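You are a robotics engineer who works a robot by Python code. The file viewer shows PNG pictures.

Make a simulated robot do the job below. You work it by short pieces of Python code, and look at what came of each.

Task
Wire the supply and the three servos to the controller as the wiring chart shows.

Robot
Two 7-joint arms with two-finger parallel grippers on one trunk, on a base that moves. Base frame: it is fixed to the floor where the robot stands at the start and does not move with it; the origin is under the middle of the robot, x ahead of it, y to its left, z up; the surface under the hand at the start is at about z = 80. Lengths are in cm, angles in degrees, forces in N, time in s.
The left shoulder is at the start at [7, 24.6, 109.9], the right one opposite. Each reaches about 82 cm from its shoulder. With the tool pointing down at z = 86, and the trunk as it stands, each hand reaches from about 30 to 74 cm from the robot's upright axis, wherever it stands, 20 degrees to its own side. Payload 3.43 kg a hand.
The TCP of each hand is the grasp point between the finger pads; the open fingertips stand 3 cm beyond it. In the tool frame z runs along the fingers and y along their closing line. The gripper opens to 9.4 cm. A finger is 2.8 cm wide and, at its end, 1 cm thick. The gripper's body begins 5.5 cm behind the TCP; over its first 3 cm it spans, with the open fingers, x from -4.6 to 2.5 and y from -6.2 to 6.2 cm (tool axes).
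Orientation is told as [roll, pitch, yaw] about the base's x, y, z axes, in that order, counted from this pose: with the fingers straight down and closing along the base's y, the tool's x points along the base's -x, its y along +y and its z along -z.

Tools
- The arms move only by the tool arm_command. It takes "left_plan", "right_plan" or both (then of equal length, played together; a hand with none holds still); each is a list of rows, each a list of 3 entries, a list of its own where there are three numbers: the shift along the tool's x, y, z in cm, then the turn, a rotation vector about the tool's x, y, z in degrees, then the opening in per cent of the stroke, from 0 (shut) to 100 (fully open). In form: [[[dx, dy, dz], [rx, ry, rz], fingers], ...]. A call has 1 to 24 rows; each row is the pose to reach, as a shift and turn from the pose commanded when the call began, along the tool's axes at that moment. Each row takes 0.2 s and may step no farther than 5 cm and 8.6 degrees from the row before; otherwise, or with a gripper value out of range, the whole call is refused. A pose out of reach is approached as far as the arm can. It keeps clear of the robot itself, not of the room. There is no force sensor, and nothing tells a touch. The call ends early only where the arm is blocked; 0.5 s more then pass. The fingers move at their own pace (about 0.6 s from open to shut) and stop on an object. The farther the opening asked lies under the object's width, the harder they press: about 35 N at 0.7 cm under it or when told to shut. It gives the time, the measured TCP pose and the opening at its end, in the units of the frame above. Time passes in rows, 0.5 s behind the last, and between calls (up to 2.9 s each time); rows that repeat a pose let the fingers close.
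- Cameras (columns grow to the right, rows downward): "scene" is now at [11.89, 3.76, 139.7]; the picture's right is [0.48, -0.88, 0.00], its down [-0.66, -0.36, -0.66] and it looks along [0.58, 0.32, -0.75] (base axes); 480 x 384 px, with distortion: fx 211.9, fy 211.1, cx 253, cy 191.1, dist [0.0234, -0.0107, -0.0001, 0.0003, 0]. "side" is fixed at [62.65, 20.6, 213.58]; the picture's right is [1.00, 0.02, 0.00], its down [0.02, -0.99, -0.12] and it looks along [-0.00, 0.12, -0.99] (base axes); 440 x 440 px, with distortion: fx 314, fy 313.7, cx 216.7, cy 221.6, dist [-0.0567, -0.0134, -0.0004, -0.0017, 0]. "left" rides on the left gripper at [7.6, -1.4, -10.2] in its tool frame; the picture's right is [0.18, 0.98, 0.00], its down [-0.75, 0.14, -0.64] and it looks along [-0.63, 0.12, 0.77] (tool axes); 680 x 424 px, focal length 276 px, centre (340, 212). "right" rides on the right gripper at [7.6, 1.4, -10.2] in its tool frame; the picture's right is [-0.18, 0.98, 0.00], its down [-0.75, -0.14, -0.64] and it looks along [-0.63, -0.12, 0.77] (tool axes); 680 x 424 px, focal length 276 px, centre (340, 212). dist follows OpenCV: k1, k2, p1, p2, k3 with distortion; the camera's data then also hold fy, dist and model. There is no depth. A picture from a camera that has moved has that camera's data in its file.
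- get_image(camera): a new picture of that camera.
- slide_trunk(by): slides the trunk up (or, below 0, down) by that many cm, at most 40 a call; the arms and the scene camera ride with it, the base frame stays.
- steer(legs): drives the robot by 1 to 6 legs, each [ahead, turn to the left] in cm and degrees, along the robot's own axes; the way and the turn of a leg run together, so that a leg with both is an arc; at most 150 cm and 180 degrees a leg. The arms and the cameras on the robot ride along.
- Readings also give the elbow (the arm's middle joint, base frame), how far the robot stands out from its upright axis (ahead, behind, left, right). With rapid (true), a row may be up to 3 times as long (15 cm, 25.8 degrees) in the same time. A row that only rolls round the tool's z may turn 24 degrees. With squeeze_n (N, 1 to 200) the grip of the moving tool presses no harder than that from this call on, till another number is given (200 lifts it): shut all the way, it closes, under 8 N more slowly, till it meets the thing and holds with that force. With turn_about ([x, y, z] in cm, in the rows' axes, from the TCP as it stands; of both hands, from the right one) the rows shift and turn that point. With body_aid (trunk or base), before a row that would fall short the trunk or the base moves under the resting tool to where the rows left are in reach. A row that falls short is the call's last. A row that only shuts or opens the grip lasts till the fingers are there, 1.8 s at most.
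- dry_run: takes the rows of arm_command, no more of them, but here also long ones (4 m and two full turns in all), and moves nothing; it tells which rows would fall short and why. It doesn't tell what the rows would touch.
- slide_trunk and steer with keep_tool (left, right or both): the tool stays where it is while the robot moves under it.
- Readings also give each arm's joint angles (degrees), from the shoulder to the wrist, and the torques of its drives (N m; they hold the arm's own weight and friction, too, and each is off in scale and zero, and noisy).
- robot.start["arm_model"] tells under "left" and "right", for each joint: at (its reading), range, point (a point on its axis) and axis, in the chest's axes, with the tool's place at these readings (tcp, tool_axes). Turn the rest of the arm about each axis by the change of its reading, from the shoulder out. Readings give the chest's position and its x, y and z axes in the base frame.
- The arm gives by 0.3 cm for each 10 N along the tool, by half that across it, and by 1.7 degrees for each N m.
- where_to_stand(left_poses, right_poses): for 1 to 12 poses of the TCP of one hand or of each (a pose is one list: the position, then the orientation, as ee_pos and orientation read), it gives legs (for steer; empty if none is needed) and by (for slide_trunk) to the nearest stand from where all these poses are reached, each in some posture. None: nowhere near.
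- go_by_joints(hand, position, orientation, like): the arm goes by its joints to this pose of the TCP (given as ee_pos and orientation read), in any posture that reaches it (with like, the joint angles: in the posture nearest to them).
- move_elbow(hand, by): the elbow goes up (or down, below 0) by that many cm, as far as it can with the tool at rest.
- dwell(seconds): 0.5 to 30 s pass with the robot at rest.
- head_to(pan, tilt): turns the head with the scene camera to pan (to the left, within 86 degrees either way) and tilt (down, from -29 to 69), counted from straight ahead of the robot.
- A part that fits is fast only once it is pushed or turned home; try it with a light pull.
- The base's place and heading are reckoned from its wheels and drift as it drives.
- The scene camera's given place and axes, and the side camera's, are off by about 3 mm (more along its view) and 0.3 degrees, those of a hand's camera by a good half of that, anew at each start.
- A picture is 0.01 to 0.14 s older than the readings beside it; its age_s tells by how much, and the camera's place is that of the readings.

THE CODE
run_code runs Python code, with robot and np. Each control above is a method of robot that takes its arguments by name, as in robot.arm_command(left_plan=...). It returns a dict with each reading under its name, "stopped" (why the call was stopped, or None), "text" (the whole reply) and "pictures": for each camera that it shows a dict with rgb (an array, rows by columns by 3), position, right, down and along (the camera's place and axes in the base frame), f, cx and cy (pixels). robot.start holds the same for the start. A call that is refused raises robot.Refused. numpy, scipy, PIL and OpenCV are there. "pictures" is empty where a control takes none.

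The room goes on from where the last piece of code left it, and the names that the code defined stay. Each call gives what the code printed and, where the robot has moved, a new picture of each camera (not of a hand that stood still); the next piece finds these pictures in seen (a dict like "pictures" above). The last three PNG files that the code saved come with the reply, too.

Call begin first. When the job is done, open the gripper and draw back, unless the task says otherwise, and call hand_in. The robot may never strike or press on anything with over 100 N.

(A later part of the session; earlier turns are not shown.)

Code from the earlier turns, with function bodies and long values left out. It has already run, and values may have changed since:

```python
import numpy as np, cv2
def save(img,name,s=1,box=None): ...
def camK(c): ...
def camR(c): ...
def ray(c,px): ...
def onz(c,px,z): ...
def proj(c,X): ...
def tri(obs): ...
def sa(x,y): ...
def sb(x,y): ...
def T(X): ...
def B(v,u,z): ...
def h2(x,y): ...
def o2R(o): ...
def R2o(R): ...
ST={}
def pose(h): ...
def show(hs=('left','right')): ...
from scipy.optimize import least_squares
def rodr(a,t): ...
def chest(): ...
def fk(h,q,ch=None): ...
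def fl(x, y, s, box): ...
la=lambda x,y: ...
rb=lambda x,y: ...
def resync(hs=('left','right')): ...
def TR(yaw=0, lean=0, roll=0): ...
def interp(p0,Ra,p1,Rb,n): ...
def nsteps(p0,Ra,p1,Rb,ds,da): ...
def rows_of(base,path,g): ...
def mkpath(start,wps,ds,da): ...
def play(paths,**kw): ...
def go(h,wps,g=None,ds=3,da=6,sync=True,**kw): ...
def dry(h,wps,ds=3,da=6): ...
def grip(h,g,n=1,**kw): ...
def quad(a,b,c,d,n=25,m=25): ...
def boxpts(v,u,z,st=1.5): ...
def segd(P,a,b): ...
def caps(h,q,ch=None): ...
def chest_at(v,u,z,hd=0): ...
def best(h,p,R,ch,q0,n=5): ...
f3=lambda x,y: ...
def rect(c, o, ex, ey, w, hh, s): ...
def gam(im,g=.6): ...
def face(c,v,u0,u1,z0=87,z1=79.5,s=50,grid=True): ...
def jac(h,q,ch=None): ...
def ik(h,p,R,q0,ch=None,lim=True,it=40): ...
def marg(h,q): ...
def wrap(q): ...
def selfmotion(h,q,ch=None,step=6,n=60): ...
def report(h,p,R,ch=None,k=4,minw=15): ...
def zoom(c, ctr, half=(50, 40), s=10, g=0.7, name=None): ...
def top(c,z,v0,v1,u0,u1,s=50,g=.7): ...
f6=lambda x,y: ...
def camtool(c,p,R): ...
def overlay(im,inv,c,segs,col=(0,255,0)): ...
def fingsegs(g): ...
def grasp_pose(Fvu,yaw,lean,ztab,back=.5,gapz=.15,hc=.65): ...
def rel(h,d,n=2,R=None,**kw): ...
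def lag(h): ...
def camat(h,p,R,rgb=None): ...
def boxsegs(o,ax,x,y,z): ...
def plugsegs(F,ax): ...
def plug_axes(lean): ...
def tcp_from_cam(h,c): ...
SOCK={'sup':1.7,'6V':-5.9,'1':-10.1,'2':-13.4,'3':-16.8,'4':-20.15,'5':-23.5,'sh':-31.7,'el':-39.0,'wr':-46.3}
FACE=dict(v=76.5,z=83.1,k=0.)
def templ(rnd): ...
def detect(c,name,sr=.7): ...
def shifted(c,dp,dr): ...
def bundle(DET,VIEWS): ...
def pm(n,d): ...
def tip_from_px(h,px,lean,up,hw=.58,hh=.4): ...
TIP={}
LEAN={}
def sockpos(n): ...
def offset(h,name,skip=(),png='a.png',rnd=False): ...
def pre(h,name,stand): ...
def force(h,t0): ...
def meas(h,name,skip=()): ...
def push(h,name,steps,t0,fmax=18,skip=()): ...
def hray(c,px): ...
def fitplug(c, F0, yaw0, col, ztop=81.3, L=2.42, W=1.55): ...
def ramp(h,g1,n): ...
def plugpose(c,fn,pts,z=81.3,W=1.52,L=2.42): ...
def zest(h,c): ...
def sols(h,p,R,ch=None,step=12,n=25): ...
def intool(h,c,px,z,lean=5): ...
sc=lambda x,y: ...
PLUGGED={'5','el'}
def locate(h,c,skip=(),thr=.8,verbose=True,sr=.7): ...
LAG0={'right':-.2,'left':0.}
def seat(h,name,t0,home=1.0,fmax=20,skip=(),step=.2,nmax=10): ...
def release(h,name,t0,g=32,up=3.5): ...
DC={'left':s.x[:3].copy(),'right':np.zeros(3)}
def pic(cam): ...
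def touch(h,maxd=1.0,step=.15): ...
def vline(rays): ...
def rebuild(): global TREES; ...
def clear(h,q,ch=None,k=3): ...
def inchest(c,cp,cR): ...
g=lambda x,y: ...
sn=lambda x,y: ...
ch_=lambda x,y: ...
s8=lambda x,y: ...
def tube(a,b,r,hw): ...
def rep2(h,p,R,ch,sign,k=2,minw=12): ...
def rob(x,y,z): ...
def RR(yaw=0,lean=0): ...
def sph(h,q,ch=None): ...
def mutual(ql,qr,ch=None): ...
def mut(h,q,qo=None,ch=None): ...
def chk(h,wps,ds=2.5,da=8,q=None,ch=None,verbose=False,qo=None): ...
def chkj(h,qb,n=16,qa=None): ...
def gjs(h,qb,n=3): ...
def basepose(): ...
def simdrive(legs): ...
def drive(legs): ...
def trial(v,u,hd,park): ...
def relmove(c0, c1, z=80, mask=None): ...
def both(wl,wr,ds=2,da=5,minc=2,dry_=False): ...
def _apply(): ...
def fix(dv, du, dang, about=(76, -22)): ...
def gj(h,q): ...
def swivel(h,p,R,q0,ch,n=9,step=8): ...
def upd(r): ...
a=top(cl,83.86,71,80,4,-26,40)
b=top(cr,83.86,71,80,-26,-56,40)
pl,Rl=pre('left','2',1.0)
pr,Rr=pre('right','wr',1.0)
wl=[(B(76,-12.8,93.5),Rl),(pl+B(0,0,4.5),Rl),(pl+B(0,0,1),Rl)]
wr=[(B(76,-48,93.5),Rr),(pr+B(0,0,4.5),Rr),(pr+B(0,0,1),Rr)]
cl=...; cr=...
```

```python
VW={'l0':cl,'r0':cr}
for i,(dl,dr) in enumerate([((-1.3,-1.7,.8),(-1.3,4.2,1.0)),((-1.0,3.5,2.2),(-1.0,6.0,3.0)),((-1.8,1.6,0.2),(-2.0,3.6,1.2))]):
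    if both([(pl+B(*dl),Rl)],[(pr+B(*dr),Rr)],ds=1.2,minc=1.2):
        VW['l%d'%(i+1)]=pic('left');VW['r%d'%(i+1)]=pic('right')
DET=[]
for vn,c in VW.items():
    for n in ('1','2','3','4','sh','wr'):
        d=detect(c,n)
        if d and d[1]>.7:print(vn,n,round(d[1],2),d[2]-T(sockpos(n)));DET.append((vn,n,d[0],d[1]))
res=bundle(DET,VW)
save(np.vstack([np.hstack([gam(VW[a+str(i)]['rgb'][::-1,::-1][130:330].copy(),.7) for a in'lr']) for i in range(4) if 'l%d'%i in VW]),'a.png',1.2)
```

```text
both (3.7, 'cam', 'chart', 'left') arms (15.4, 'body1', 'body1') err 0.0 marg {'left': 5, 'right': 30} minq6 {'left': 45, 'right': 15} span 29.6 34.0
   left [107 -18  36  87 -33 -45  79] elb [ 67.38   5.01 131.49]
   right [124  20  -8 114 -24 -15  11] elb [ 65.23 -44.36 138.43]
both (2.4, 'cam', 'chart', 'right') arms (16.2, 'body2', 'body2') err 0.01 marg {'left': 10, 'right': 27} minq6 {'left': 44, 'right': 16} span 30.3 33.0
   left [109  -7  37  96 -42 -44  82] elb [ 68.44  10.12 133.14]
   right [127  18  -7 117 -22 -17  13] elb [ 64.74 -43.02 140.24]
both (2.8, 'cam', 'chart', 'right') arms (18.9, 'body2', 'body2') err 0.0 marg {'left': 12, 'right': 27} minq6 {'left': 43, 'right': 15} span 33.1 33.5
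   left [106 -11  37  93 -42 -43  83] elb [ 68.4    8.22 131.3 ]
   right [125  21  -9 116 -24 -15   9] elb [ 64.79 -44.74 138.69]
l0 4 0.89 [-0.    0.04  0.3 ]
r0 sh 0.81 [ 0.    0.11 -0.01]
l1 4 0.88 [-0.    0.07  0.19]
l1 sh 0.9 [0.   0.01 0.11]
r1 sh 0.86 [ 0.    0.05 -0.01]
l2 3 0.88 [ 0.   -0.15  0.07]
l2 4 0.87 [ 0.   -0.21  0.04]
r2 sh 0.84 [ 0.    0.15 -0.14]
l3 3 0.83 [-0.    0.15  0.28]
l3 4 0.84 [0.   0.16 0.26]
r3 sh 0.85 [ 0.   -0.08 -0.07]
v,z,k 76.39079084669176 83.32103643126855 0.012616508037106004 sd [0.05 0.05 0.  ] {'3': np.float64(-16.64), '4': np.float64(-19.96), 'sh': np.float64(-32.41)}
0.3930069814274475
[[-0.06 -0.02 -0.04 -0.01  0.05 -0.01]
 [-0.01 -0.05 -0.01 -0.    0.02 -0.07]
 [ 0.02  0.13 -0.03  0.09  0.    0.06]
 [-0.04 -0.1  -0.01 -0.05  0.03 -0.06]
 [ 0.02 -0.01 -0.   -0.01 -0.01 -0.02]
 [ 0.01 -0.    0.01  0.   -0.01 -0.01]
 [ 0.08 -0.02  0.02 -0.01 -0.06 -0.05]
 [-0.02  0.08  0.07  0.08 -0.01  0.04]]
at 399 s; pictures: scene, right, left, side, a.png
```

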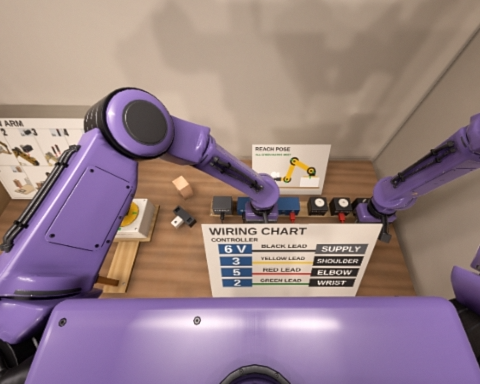

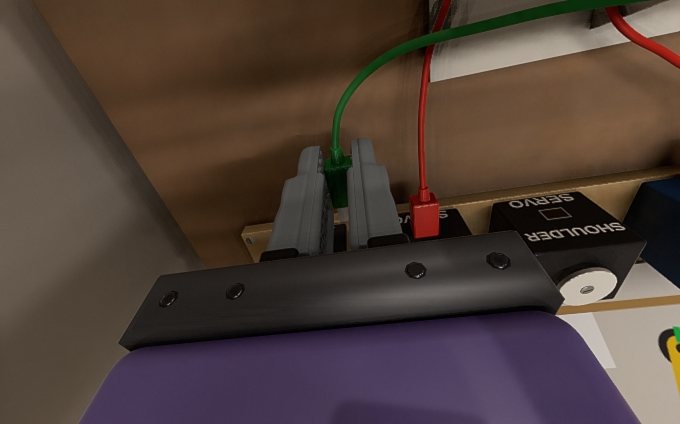

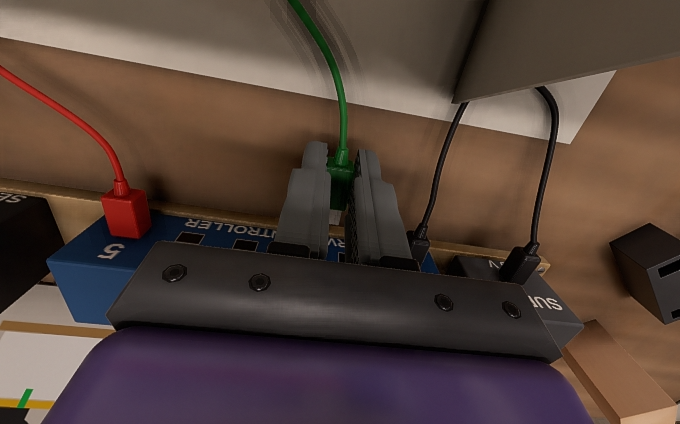

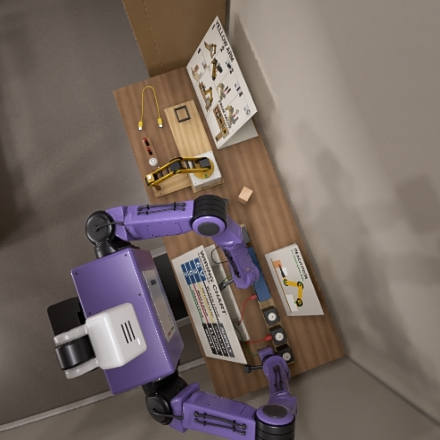

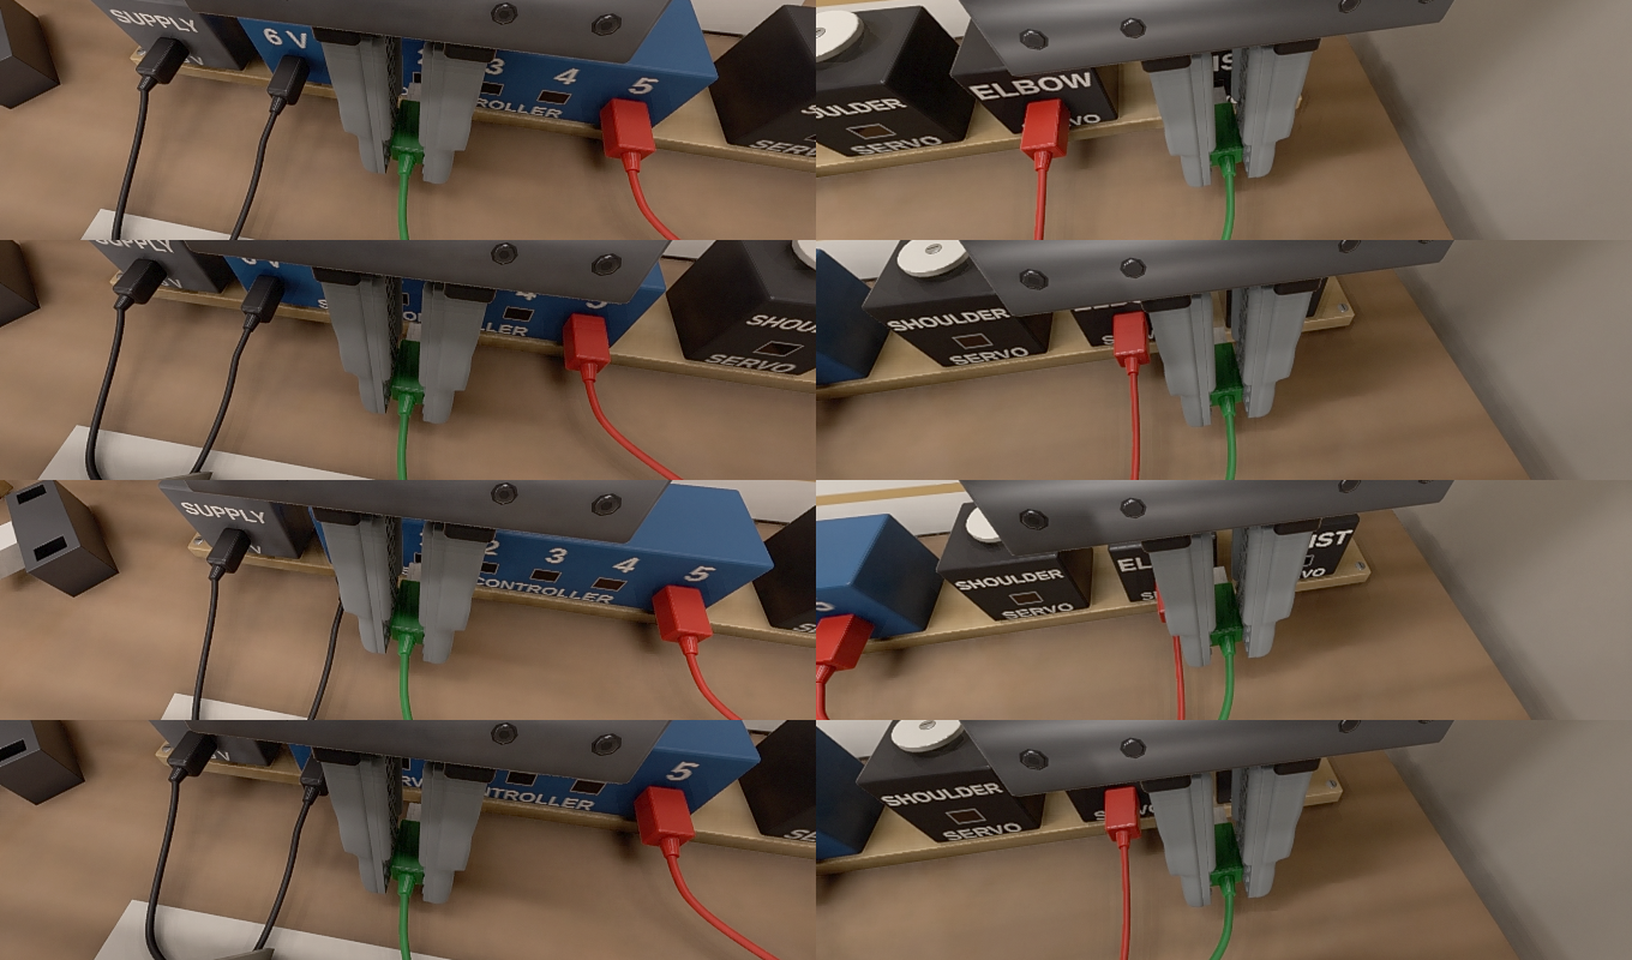

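```python
fix(.04,0,-.3);FACE['z']=83.24
def locate(h,c,skip=(),thr=.78,verbose=True,sr=.7):
    ds={n:detect(c,n,sr) for n in SOCK if n not in skip and n not in PLUGGED};ds={n:d for n,d in ds.items() if d and d[1]>thr}
    if not ds: print('NO REFERENCES');return c
    def f(x):
        cc=shifted(c,x[:3],x[3:])
        return np.concatenate([x[:3]/np.array([.2,.2,.1]),x[3:]/.15]+[(proj(cc,sockpos(n))[0]-d[0])/.25 for n,d in ds.items()])
    s=least_squares(f,np.zeros(6))
    if verbose:print('used',{n:round(d[1],2) for n,d in ds.items()},'shift',T(s.x[:3]),s.x[3:],'res',round(np.abs(s.fun[6:]).max(),2))
    return shifted(c,s.x[:3],s.x[3:])
pl,Rl=pre('left','2',.8);pr,Rr=pre('right','wr',.8)
if both([(pl+B(-.8,0,.2),Rl),(pl,Rl)],[(pr+B(-.8,0,1.0),Rr),(pr,Rr)],ds=1.0,minc=1.2):
    el,cl=offset('left','2',png='a.png');er,cr=offset('right','wr',png='b.png');show()
```

```text
both (3.6, 'body2', 'boxes', 'right') arms (19.7, 'body1', 'body1') err 0.01 marg {'left': 11, 'right': 29} minq6 {'left': 44, 'right': 16} span 34.0 35.5
   left [103 -12  38  86 -39 -48  81] elb [ 68.43   7.51 129.96]
   right [122  27  -9 108 -24 -20   7] elb [ 64.57 -47.65 136.88]
used {'4': 0.89} shift [-0.04  0.03 -0.01] [0.   0.01 0.  ] res 0.02
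tip-socket (v,u,z) [-0.89  0.07  0.08] plug yaw,pitch,roll [ 0.08 -0.27  0.13] lag [ 0.1  -0.01 -0.02]
used {'sh': 0.89} shift [0.1  0.1  0.05] [ 0.05 -0.02 -0.  ] res 0.06
tip-socket (v,u,z) [-0.68  0.36 -0.34] plug yaw,pitch,roll [ 0.46  0.24 -0.07] lag [ 0.01  0.22 -0.2 ]
left vuz [ 73.04 -13.33  85.78] ori [ 0.1   8.2  -0.15] gap 1.48 elb [ 68.13   7.5  129.92] q [103.5 -12.2  37.7  85.9 -38.2 -48.   80.6]
right vuz [ 72.54 -48.55  85.6 ] ori [0.1  5.   0.05] gap 1.51 elb [ 64.35 -47.88 136.5 ] q [122.1  28.   -8.4 107.7 -27.7 -20.3   9.6]
base [ 33.67  -9.8  125.67] 0.5500000000000007 t 400.8 stopped None
at 401 s; pictures: scene, right, left, side, a.png, b.png
```

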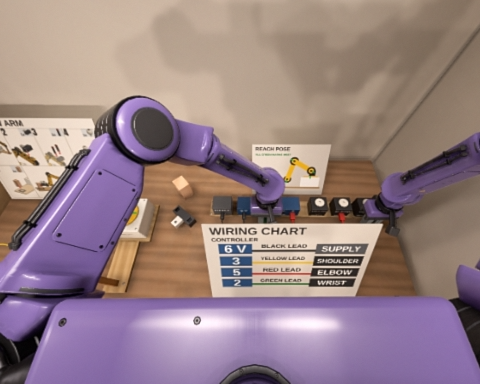

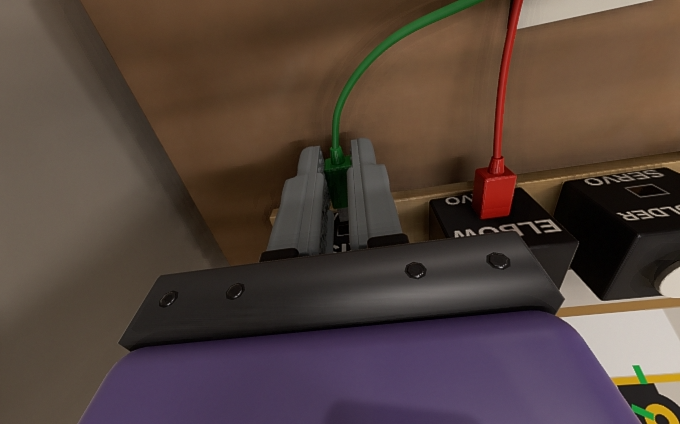

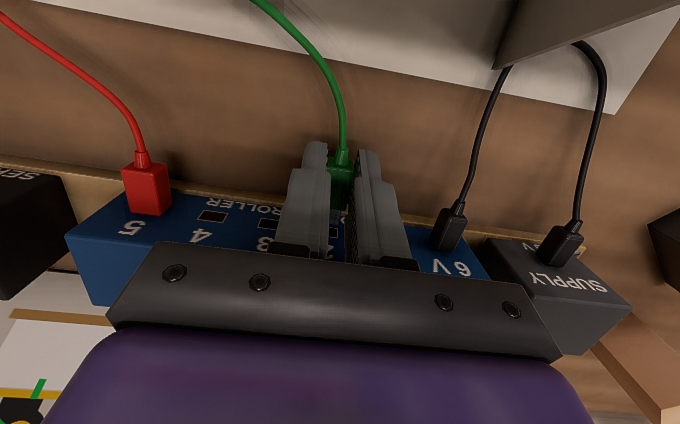

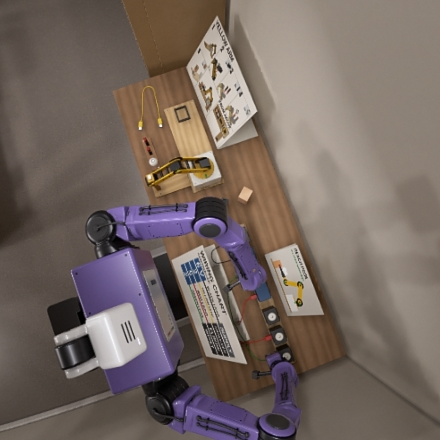

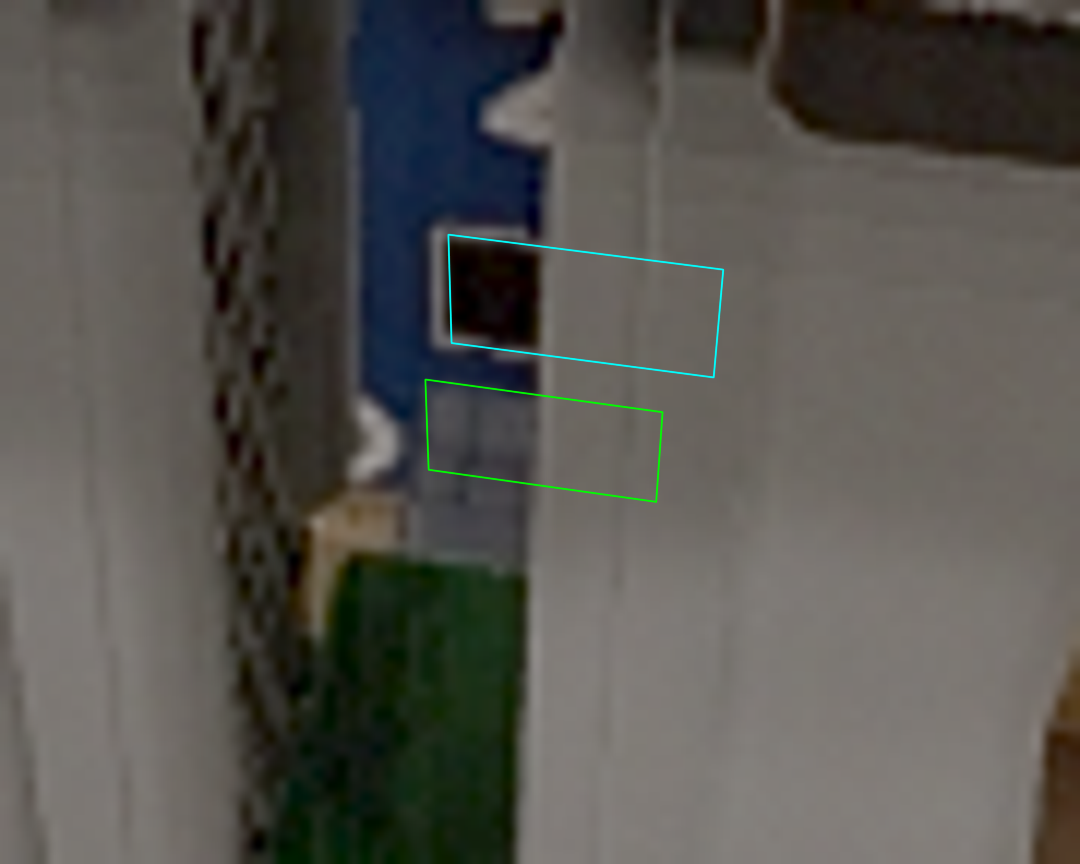

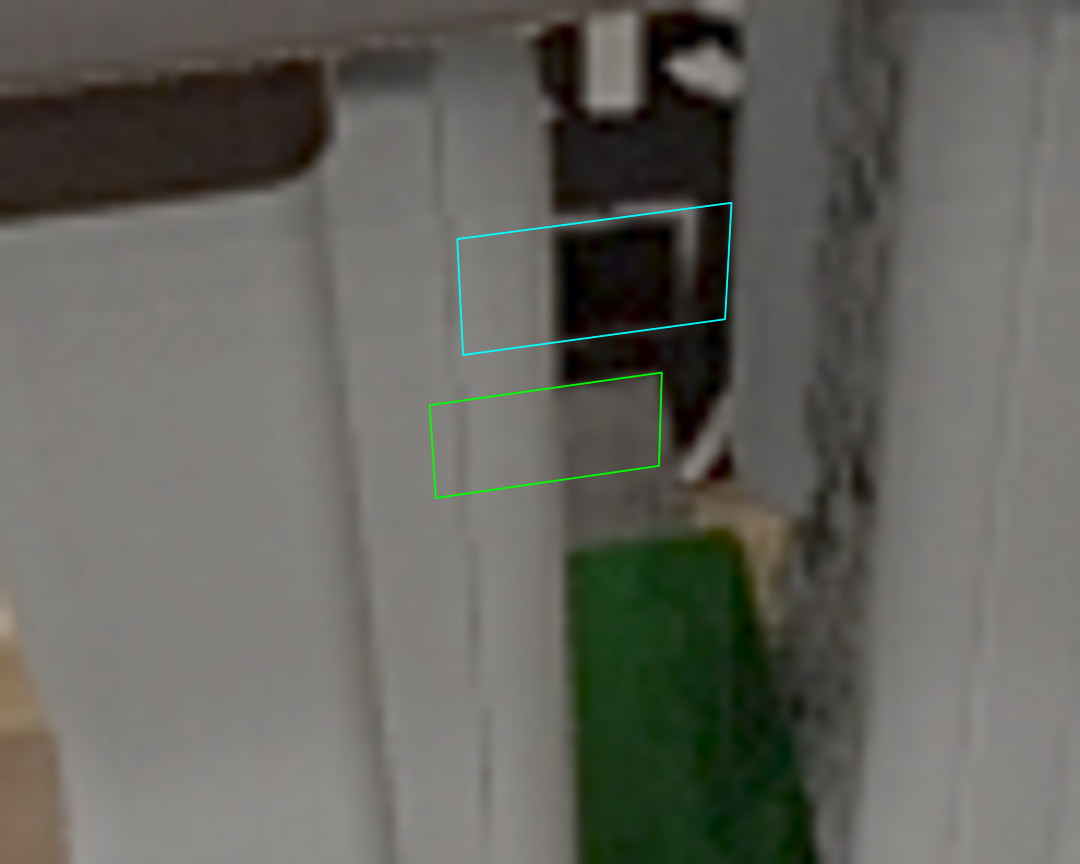

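```python
def zoomtip(h,c,name):
    cc=locate(h,c,(name,),verbose=False);p,R=tcp_from_cam(h,cc);A=(R@plug_axes(LEAN[h]).T).T
    return zoom(c,proj(cc,p+A.T@TIP[h])[0],(45,36),12,g=.55)
def refit(h,c,name,extra):
    ds={n:detect(c,n,.7) for n in SOCK if n!=name and n not in PLUGGED};ds={n:d for n,d in ds.items() if d and d[1]>.78}
    def f(x):
        cc=shifted(c,x[:3],x[3:])
        return np.concatenate([x[:3]/np.array([.25,.25,.12]),x[3:]/.15]+[(proj(cc,sockpos(n))[0]-d[0])/.4 for n,d in ds.items()]+[(proj(cc,X)[0]-px)/.4 for X,px in extra])
    s=least_squares(f,np.zeros(6));cc=shifted(c,s.x[:3],s.x[3:])
    p,R=tcp_from_cam(h,cc);A=(R@plug_axes(LEAN[h]).T).T;e=T(p+A.T@TIP[h]-sockpos(name))
    print('shift',T(s.x[:3]),s.x[3:],'res',s.fun[6:].round(1),'e',e);return e,cc
im,f,inv=zoomtip('right',cr,'wr')
for uw in(-48.85,-48.8,-48.7):
    SOCK['wr']=uw;e,cc=refit('right',cr,'wr',[(sockpos('wr')+B(0,-.69,.47),f(676,223))])
SOCK['wr']=-48.8
save(face(cr,76.25,-28,-53,87,80,45),'a.png');save(face(VW['r2'],76.25,-28,-53,87,80,45),'b.png')
print(zest('right',cr))
```

```text
shift [-0.04 -0.15  0.27] [ 0.   -0.07  0.12] res [ 0.2 -0.4 -0.3  0.7] e [-0.8   0.12 -0.11]
shift [-0.01 -0.11  0.24] [-0.   -0.07  0.12] res [ 0.2 -0.4 -0.3  0.6] e [-0.77  0.11 -0.15]
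shift [ 0.05 -0.02  0.17] [-0.02 -0.06  0.12] res [ 0.1 -0.4 -0.1  0.6] e [-0.72  0.09 -0.22]
[85.6  85.4  85.63]
at 401 s; pictures: a.png, b.png
```

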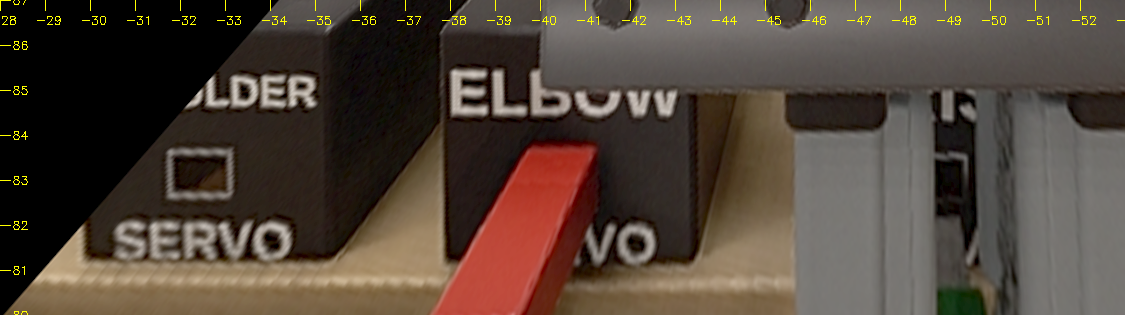

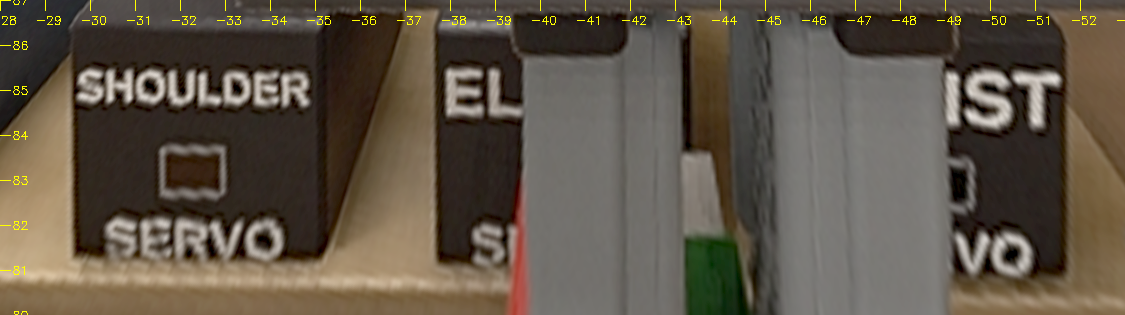

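```python
def pic(cam):
    r=upd(robot.get_image(camera=cam));c=dict(r['pictures'][cam])
    if cam in DC: c['position']=c['position']+pose(cam)[1]@DC[cam]
    if cam in('left','right'):
        a=tcp_from_cam(cam,c)[0];m=(a+pose(cam)[0]+fk(cam,ST[cam+'_joint angles'])[0])/3;c['position']=c['position']+m-a
    return c
el,cl=offset('left','2',png=None);print(zest('left',cl))
rel('left',(-.28-el[0],-el[1],-el[2]),n=3)
el,cl=offset('left','2',png='a.png');print(zest('left',cl))
```

```text
used {'4': 0.89} shift [-0.06 -0.03 -0.01] [-0.01  0.01 -0.01] res 0.02
tip-socket (v,u,z) [-0.85  0.04  0.01] plug yaw,pitch,roll [ 0.07 -0.27  0.12] lag [ 0.1  -0.01 -0.02]
[85.78 85.83 85.82]
used {'4': 0.88} shift [-0.07 -0.02 -0.01] [-0.01  0.01 -0.01] res 0.03
tip-socket (v,u,z) [-0.29  0.03  0.01] plug yaw,pitch,roll [ 0.06 -0.22  0.11] lag [ 0.1   0.06 -0.04]
[85.75 85.83 85.8 ]
at 402 s; pictures: scene, left, side, a.png
```

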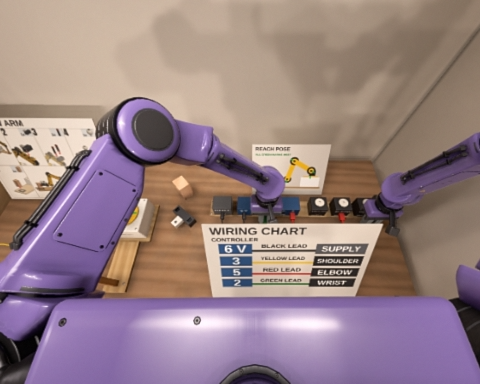

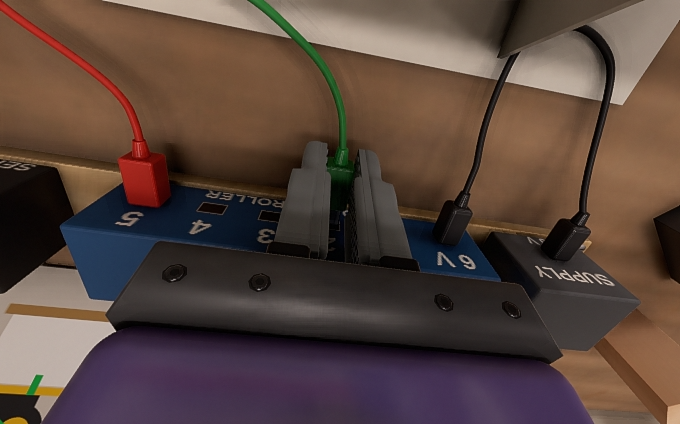

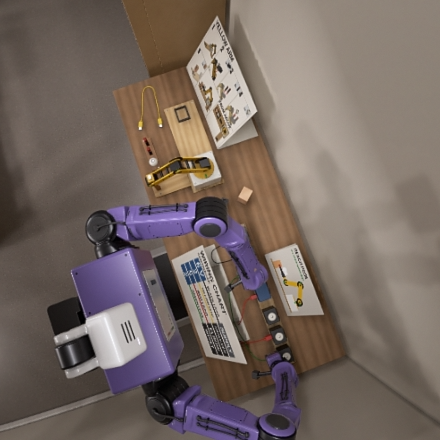

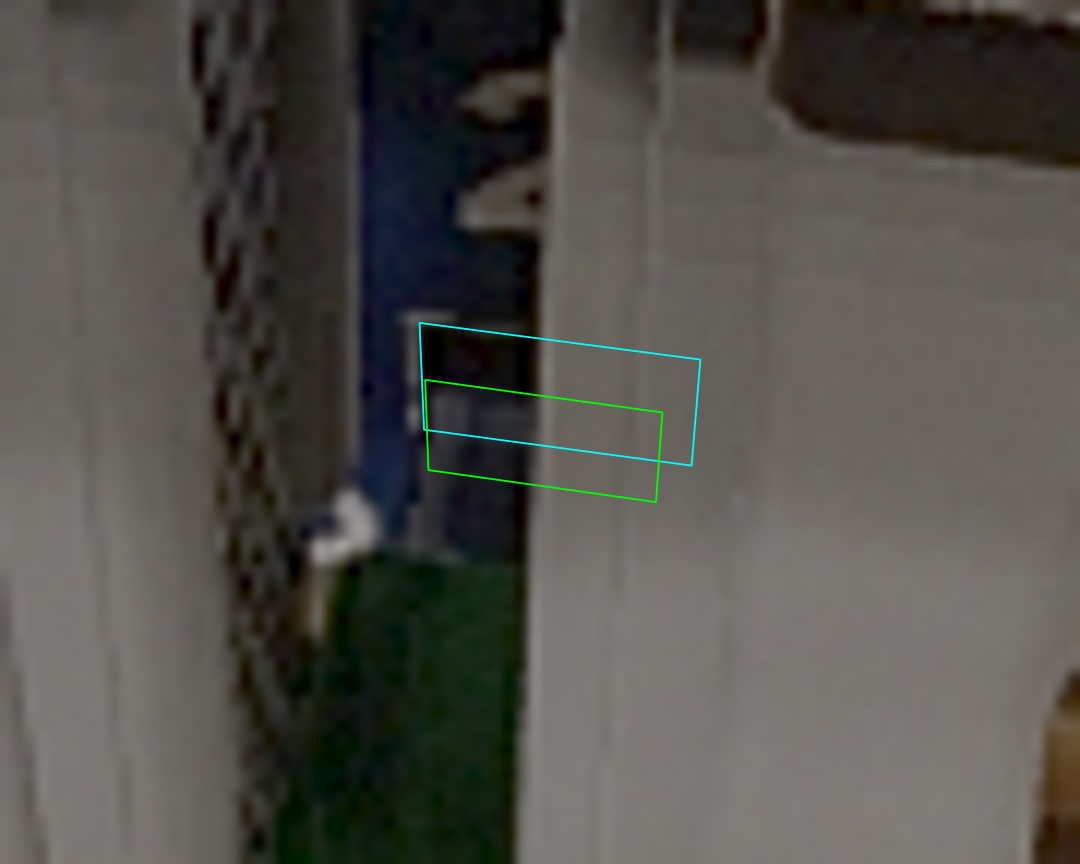

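```python
LAG0['left']=lag('left')[0][0];tq0=np.array(ST['left_joint torques'])
push('left','2',[.25,.25,.25],tq0,12)
```

```text
step 0.25 e [-0.17  0.03  0.08] lag [-0.13  0.03 -0.04] [-0.1   0.3   0.04] F [ 1.5  -0.05 -0.41] gap 1.48
step 0.25 e [0.05 0.05 0.24] lag [-0.18  0.05  0.2 ] [ 0.3  -0.1  -0.02] F [ 3.29 -0.9  -2.75] gap 1.48
step 0.25 e [0.31 0.02 0.18] lag [-0.13  0.03  0.1 ] [ 0.3  -0.1  -0.12] F [ 3.21 -0.89 -3.46] gap 1.48
at 404 s; pictures: scene, left, side
```

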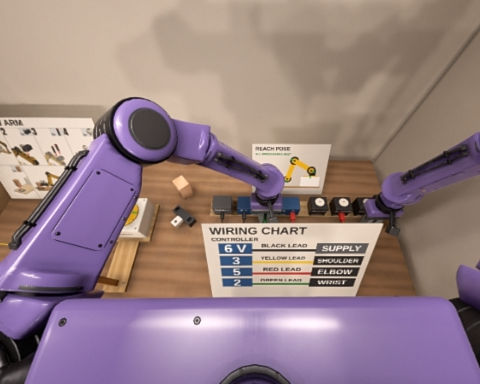

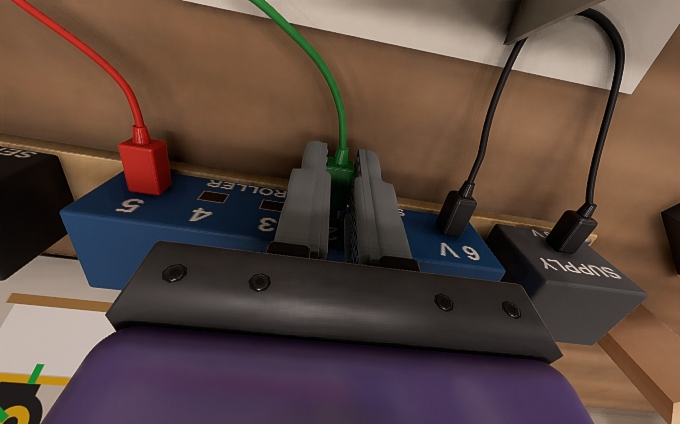

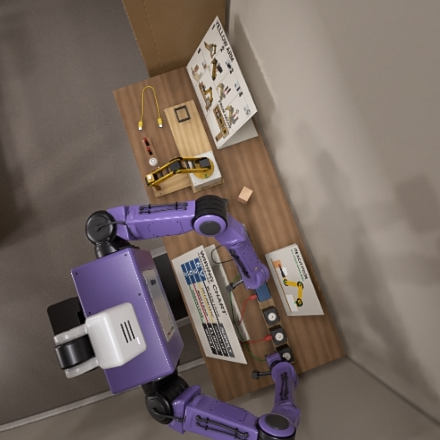

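```python
rel('left',(0,0,.1),n=1)
ok=seat('left','2',tq0,home=.95);print(ok)
cl=pic('left');zoom(cl,(340,185),(60,50),10,name='a.png',g=.5)
```

```text
e [0.42 0.01 0.16] lag [-0.31  0.06  0.03] F [ 5.12 -0.66 -0.4 ]
e [0.47 0.03 0.2 ] lag [-0.3  -0.03  0.13] F [ 7.1  -0.86 -0.79]
e [0.55 0.01 0.17] lag [-0.39 -0.04  0.02] F [ 8.99 -0.99 -0.54]
e [0.81 0.02 0.19] lag [-0.45 -0.08  0.14] F [ 8.42 -1.49 -0.75]
e [0.99 0.03 0.22] lag [-0.49  0.03  0.19] F [ 9.73 -1.21 -0.15]
e [1.01 0.03 0.22] lag [-0.68  0.03  0.19] F [12.07 -1.43 -0.32]
e [1.01 0.03 0.21] lag [-0.87  0.02  0.2 ] F [15.05 -1.77 -0.69]
True
at 409 s; pictures: scene, left, side, a.png
```

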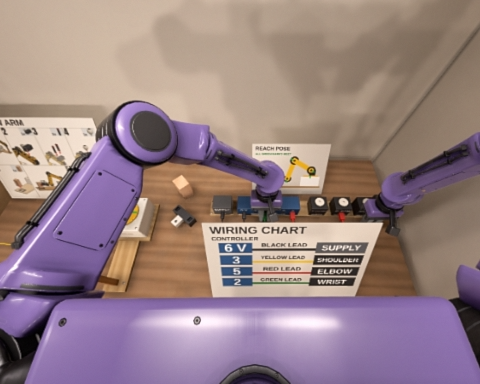

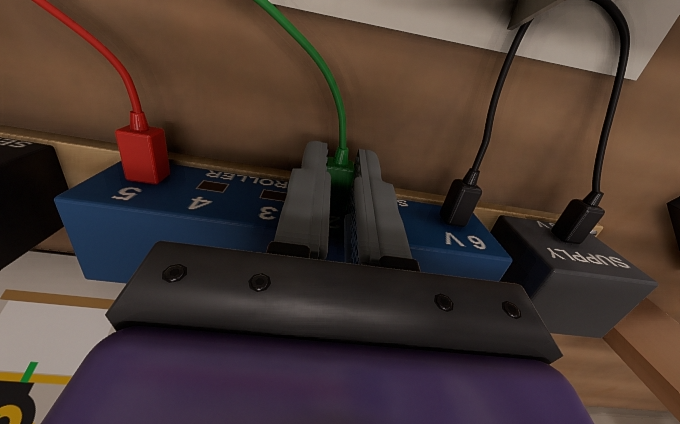

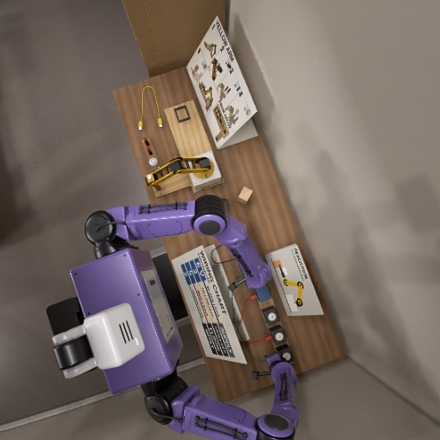

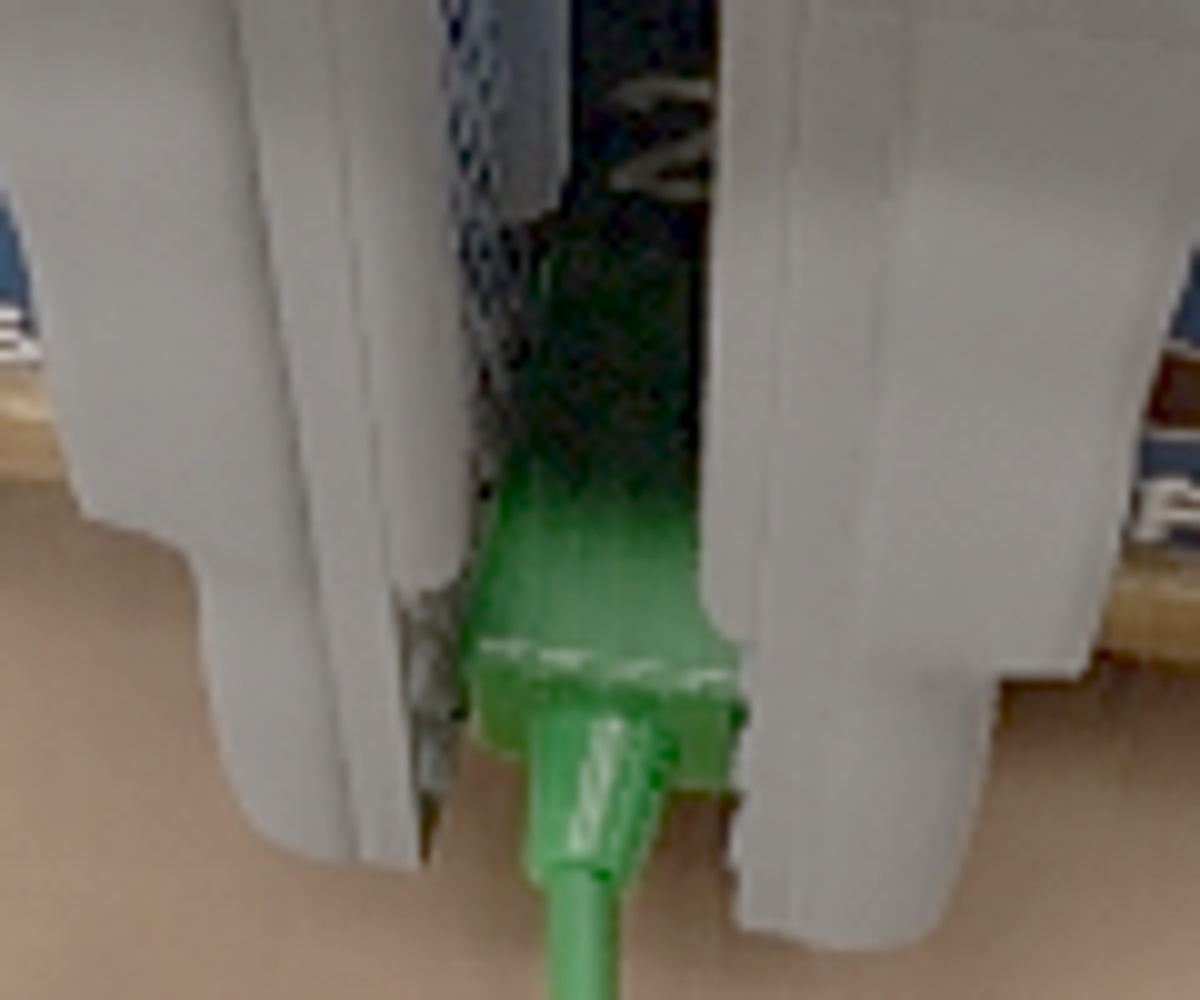

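```python
release('left','2',tq0,g=32)
cl=pic('left');save(gam(cl['rgb'][::-1,::-1].copy(),.7),'c.png',1.5)
er,cr=offset('right','wr',png=None);print(zest('right',cr))
im,f,inv=zoomtip('right',cr,'wr');er,cc=refit('right',cr,'wr',[(sockpos('wr')+B(0,-.69,.47),f(676,223))])
rel('right',(-.35-er[0],-er[1],.07-er[2]),n=3)
er,cr=offset('right','wr',png='b.png');print(zest('right',cr))
```

```text
step -1.2239847364418681 e [0.99 0.03 0.22] lag [0.3  0.03 0.16] [ 0.4  -0.3  -0.13] F [-3.49 -0.68 -0.98] gap 1.48
step 0.5 e [0.98 0.03 0.23] lag [-0.19  0.03  0.17] [0.1  0.   0.01] F [ 1.39 -0.52  0.  ] gap 1.48
step -0.3 e [0.99 0.03 0.22] lag [0.1  0.03 0.16] [ 0.1  -0.2   0.01] F [-2.17 -0.74 -1.16] gap 1.48
used {'sh': 0.87} shift [0.05 0.01 0.01] [ 0.01 -0.01 -0.01] res 0.03
tip-socket (v,u,z) [-0.71  0.23 -0.3 ] plug yaw,pitch,roll [ 0.45 -0.21  0.45] lag [ 0.16  0.19 -0.19]
[85.61 85.49 85.5 ]
shift [ 0.   -0.12  0.14] [-0.04 -0.06  0.12] res [ 0.1 -0.4 -0.1  0.6] e [-0.75  0.11 -0.17]
used {'sh': 0.85} shift [ 0.06 -0.06 -0.  ] [-0.01 -0.01 -0.02] res 0.02
tip-socket (v,u,z) [-0.42  0.14  0.01] plug yaw,pitch,roll [ 0.44 -0.2   0.47] lag [-0.05  0.28 -0.2 ]
[85.84 85.82 85.78]
at 415 s; pictures: scene, right, left, side, c.png, b.png
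```

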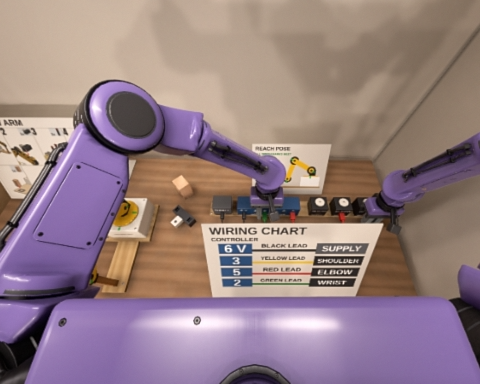

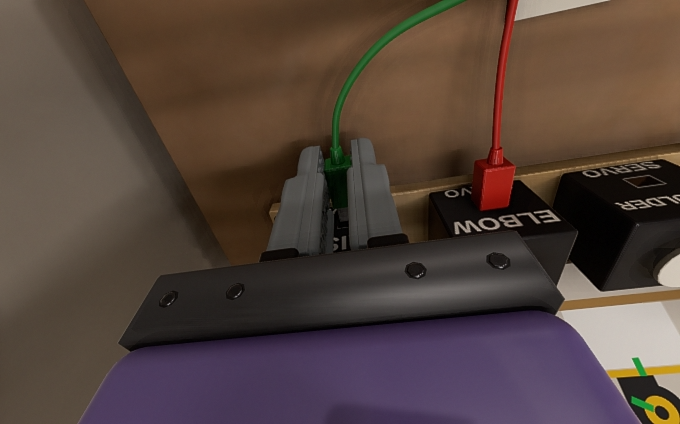

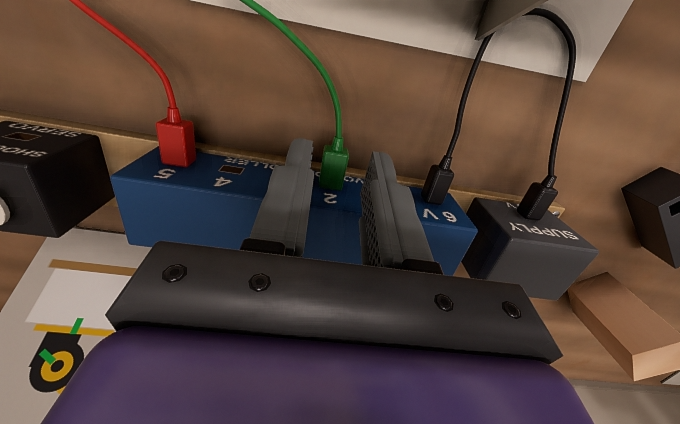

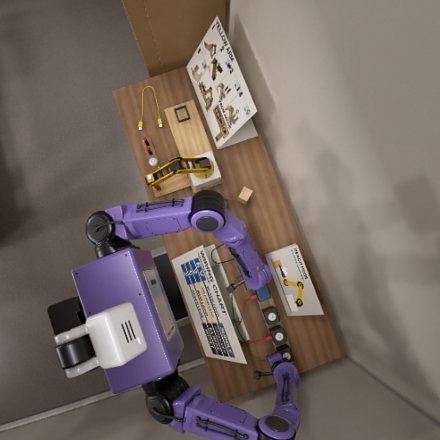

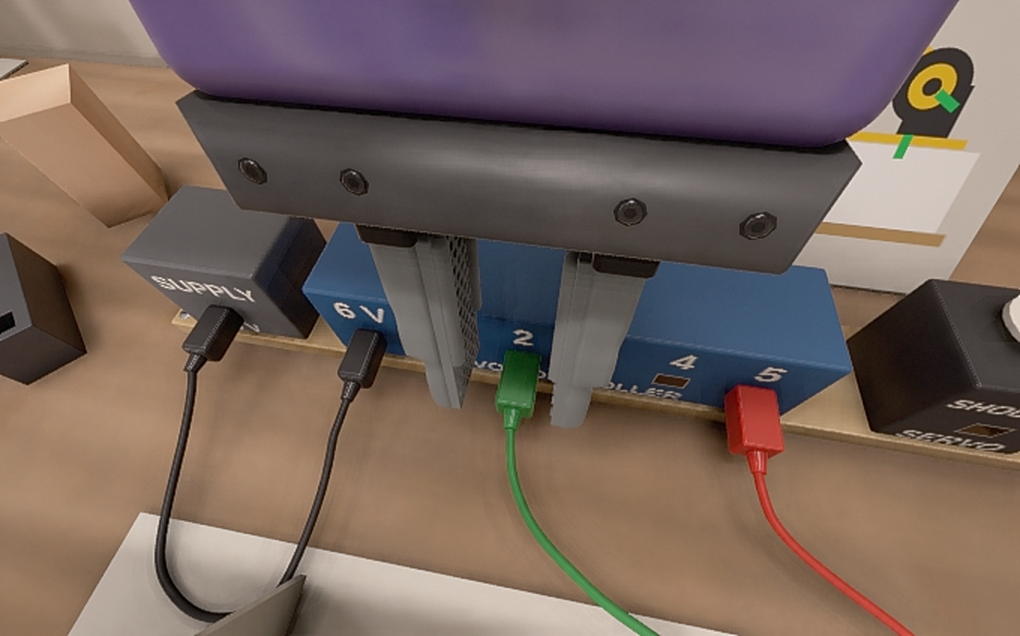

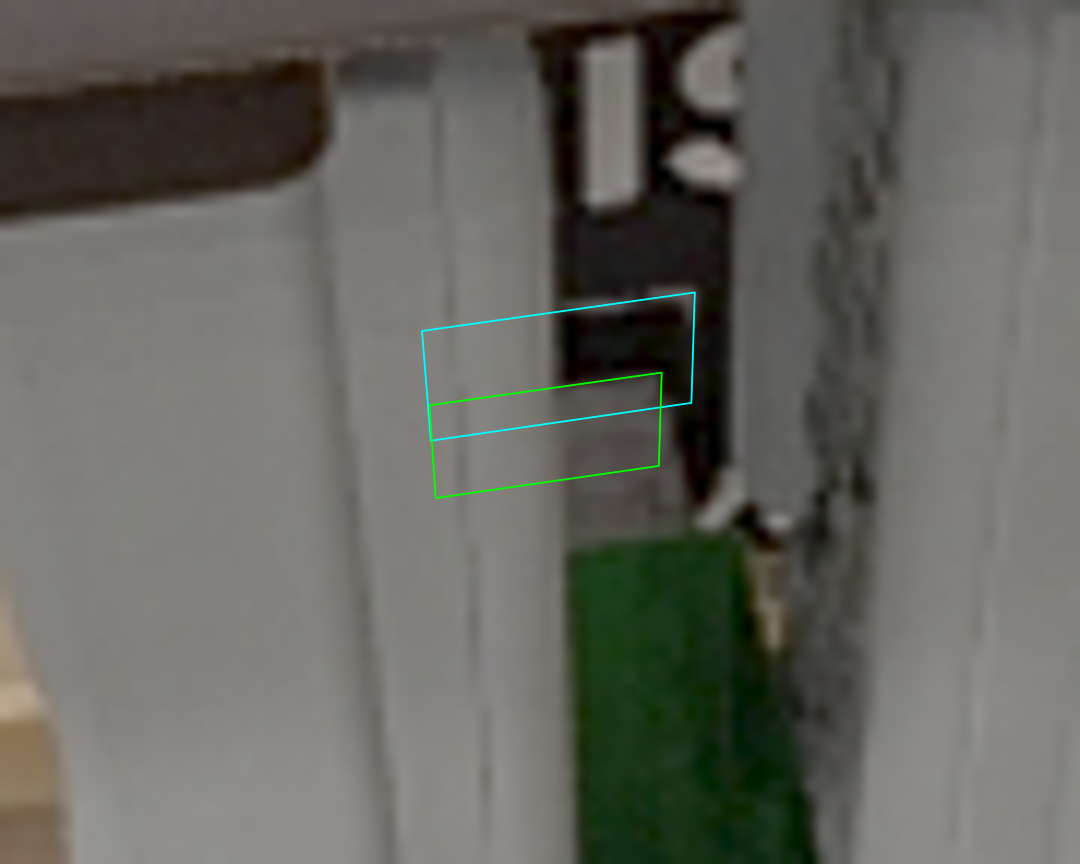

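```python
rel('right',(.1,-.05,.04),n=2)
LAG0['right']=lag('right')[0][0];tq0=np.array(ST['right_joint torques']);print(meas('right','wr'),lag('right'))
push('right','wr',[.25,.25,.25],tq0,12)
```

```text
[-0.28  0.01  0.02] (array([-0.04,  0.22, -0.12]), array([-0.5 ,  0.2 , -0.33]))
step 0.25 e [-0.03  0.04  0.09] lag [-0.11  0.17 -0.2 ] [-0.4   0.2  -0.34] F [ 1.12 -0.41 -2.44] gap 1.51
step 0.25 e [0.07 0.01 0.15] lag [-0.12  0.1  -0.08] [-0.4   0.2  -0.34] F [ 1.78  0.84 -2.1 ] gap 1.51
step 0.25 e [0.37 0.03 0.15] lag [-0.12  0.17 -0.06] [-0.4   0.2  -0.34] F [ 2.1   0.53 -1.37] gap 1.51
at 418 s; pictures: scene, right, side
```

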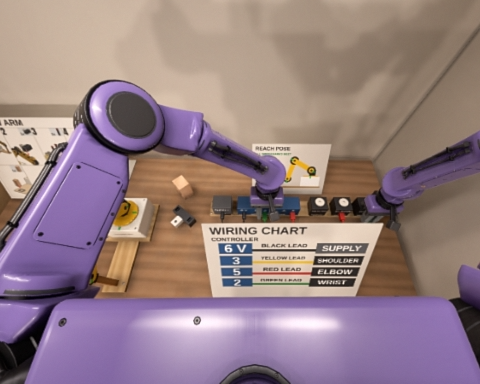

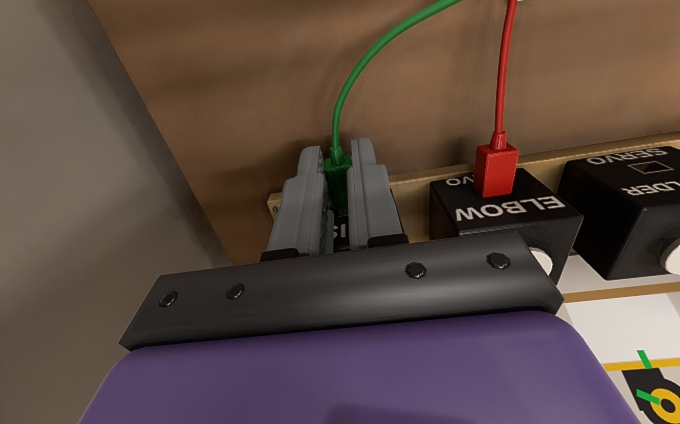

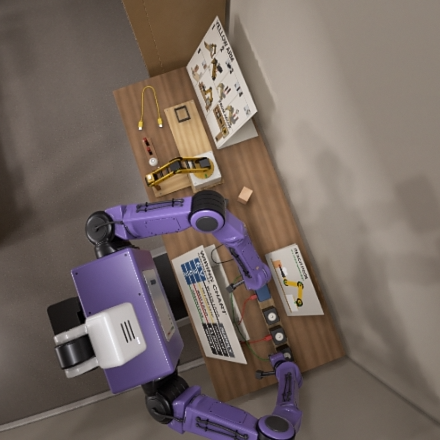

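```python
rel('right',(0,0,.04),n=1)
ok=seat('right','wr',tq0,home=.9);print(ok)
cr=pic('right');zoom(cr,(340,185),(60,50),10,name='a.png',g=.5)
```

```text
e [ 0.42 -0.    0.18] lag [-0.21  0.07 -0.03] F [ 4.93 -0.26 -3.35]
e [ 0.45 -0.03  0.2 ] lag [-0.36  0.06 -0.02] F [ 5.96 -0.07 -1.69]
e [0.55 0.01 0.16] lag [-0.5   0.07 -0.13] F [ 8.18 -0.16  0.45]
e [ 0.6  -0.05  0.2 ] lag [-0.63  0.14 -0.06] F [10.21  0.8  -2.02]
e [ 0.96 -0.03  0.17] lag [-0.46  0.18 -0.05] F [ 8.09  0.22 -0.01]
e [ 0.99 -0.04  0.18] lag [-0.65  0.18 -0.05] F [11.54 -0.21 -0.97]
e [1.02 0.   0.15] lag [-0.84  0.19 -0.04] F [14.82  0.38 -4.18]
e [ 1.01 -0.01  0.14] lag [-1.03  0.18 -0.03] F [17.96  0.44 -1.72]
e [ 1.   -0.02  0.14] lag [-1.21  0.19 -0.03] F [20.34  0.16  0.98]
True
at 424 s; pictures: scene, right, side, a.png
```

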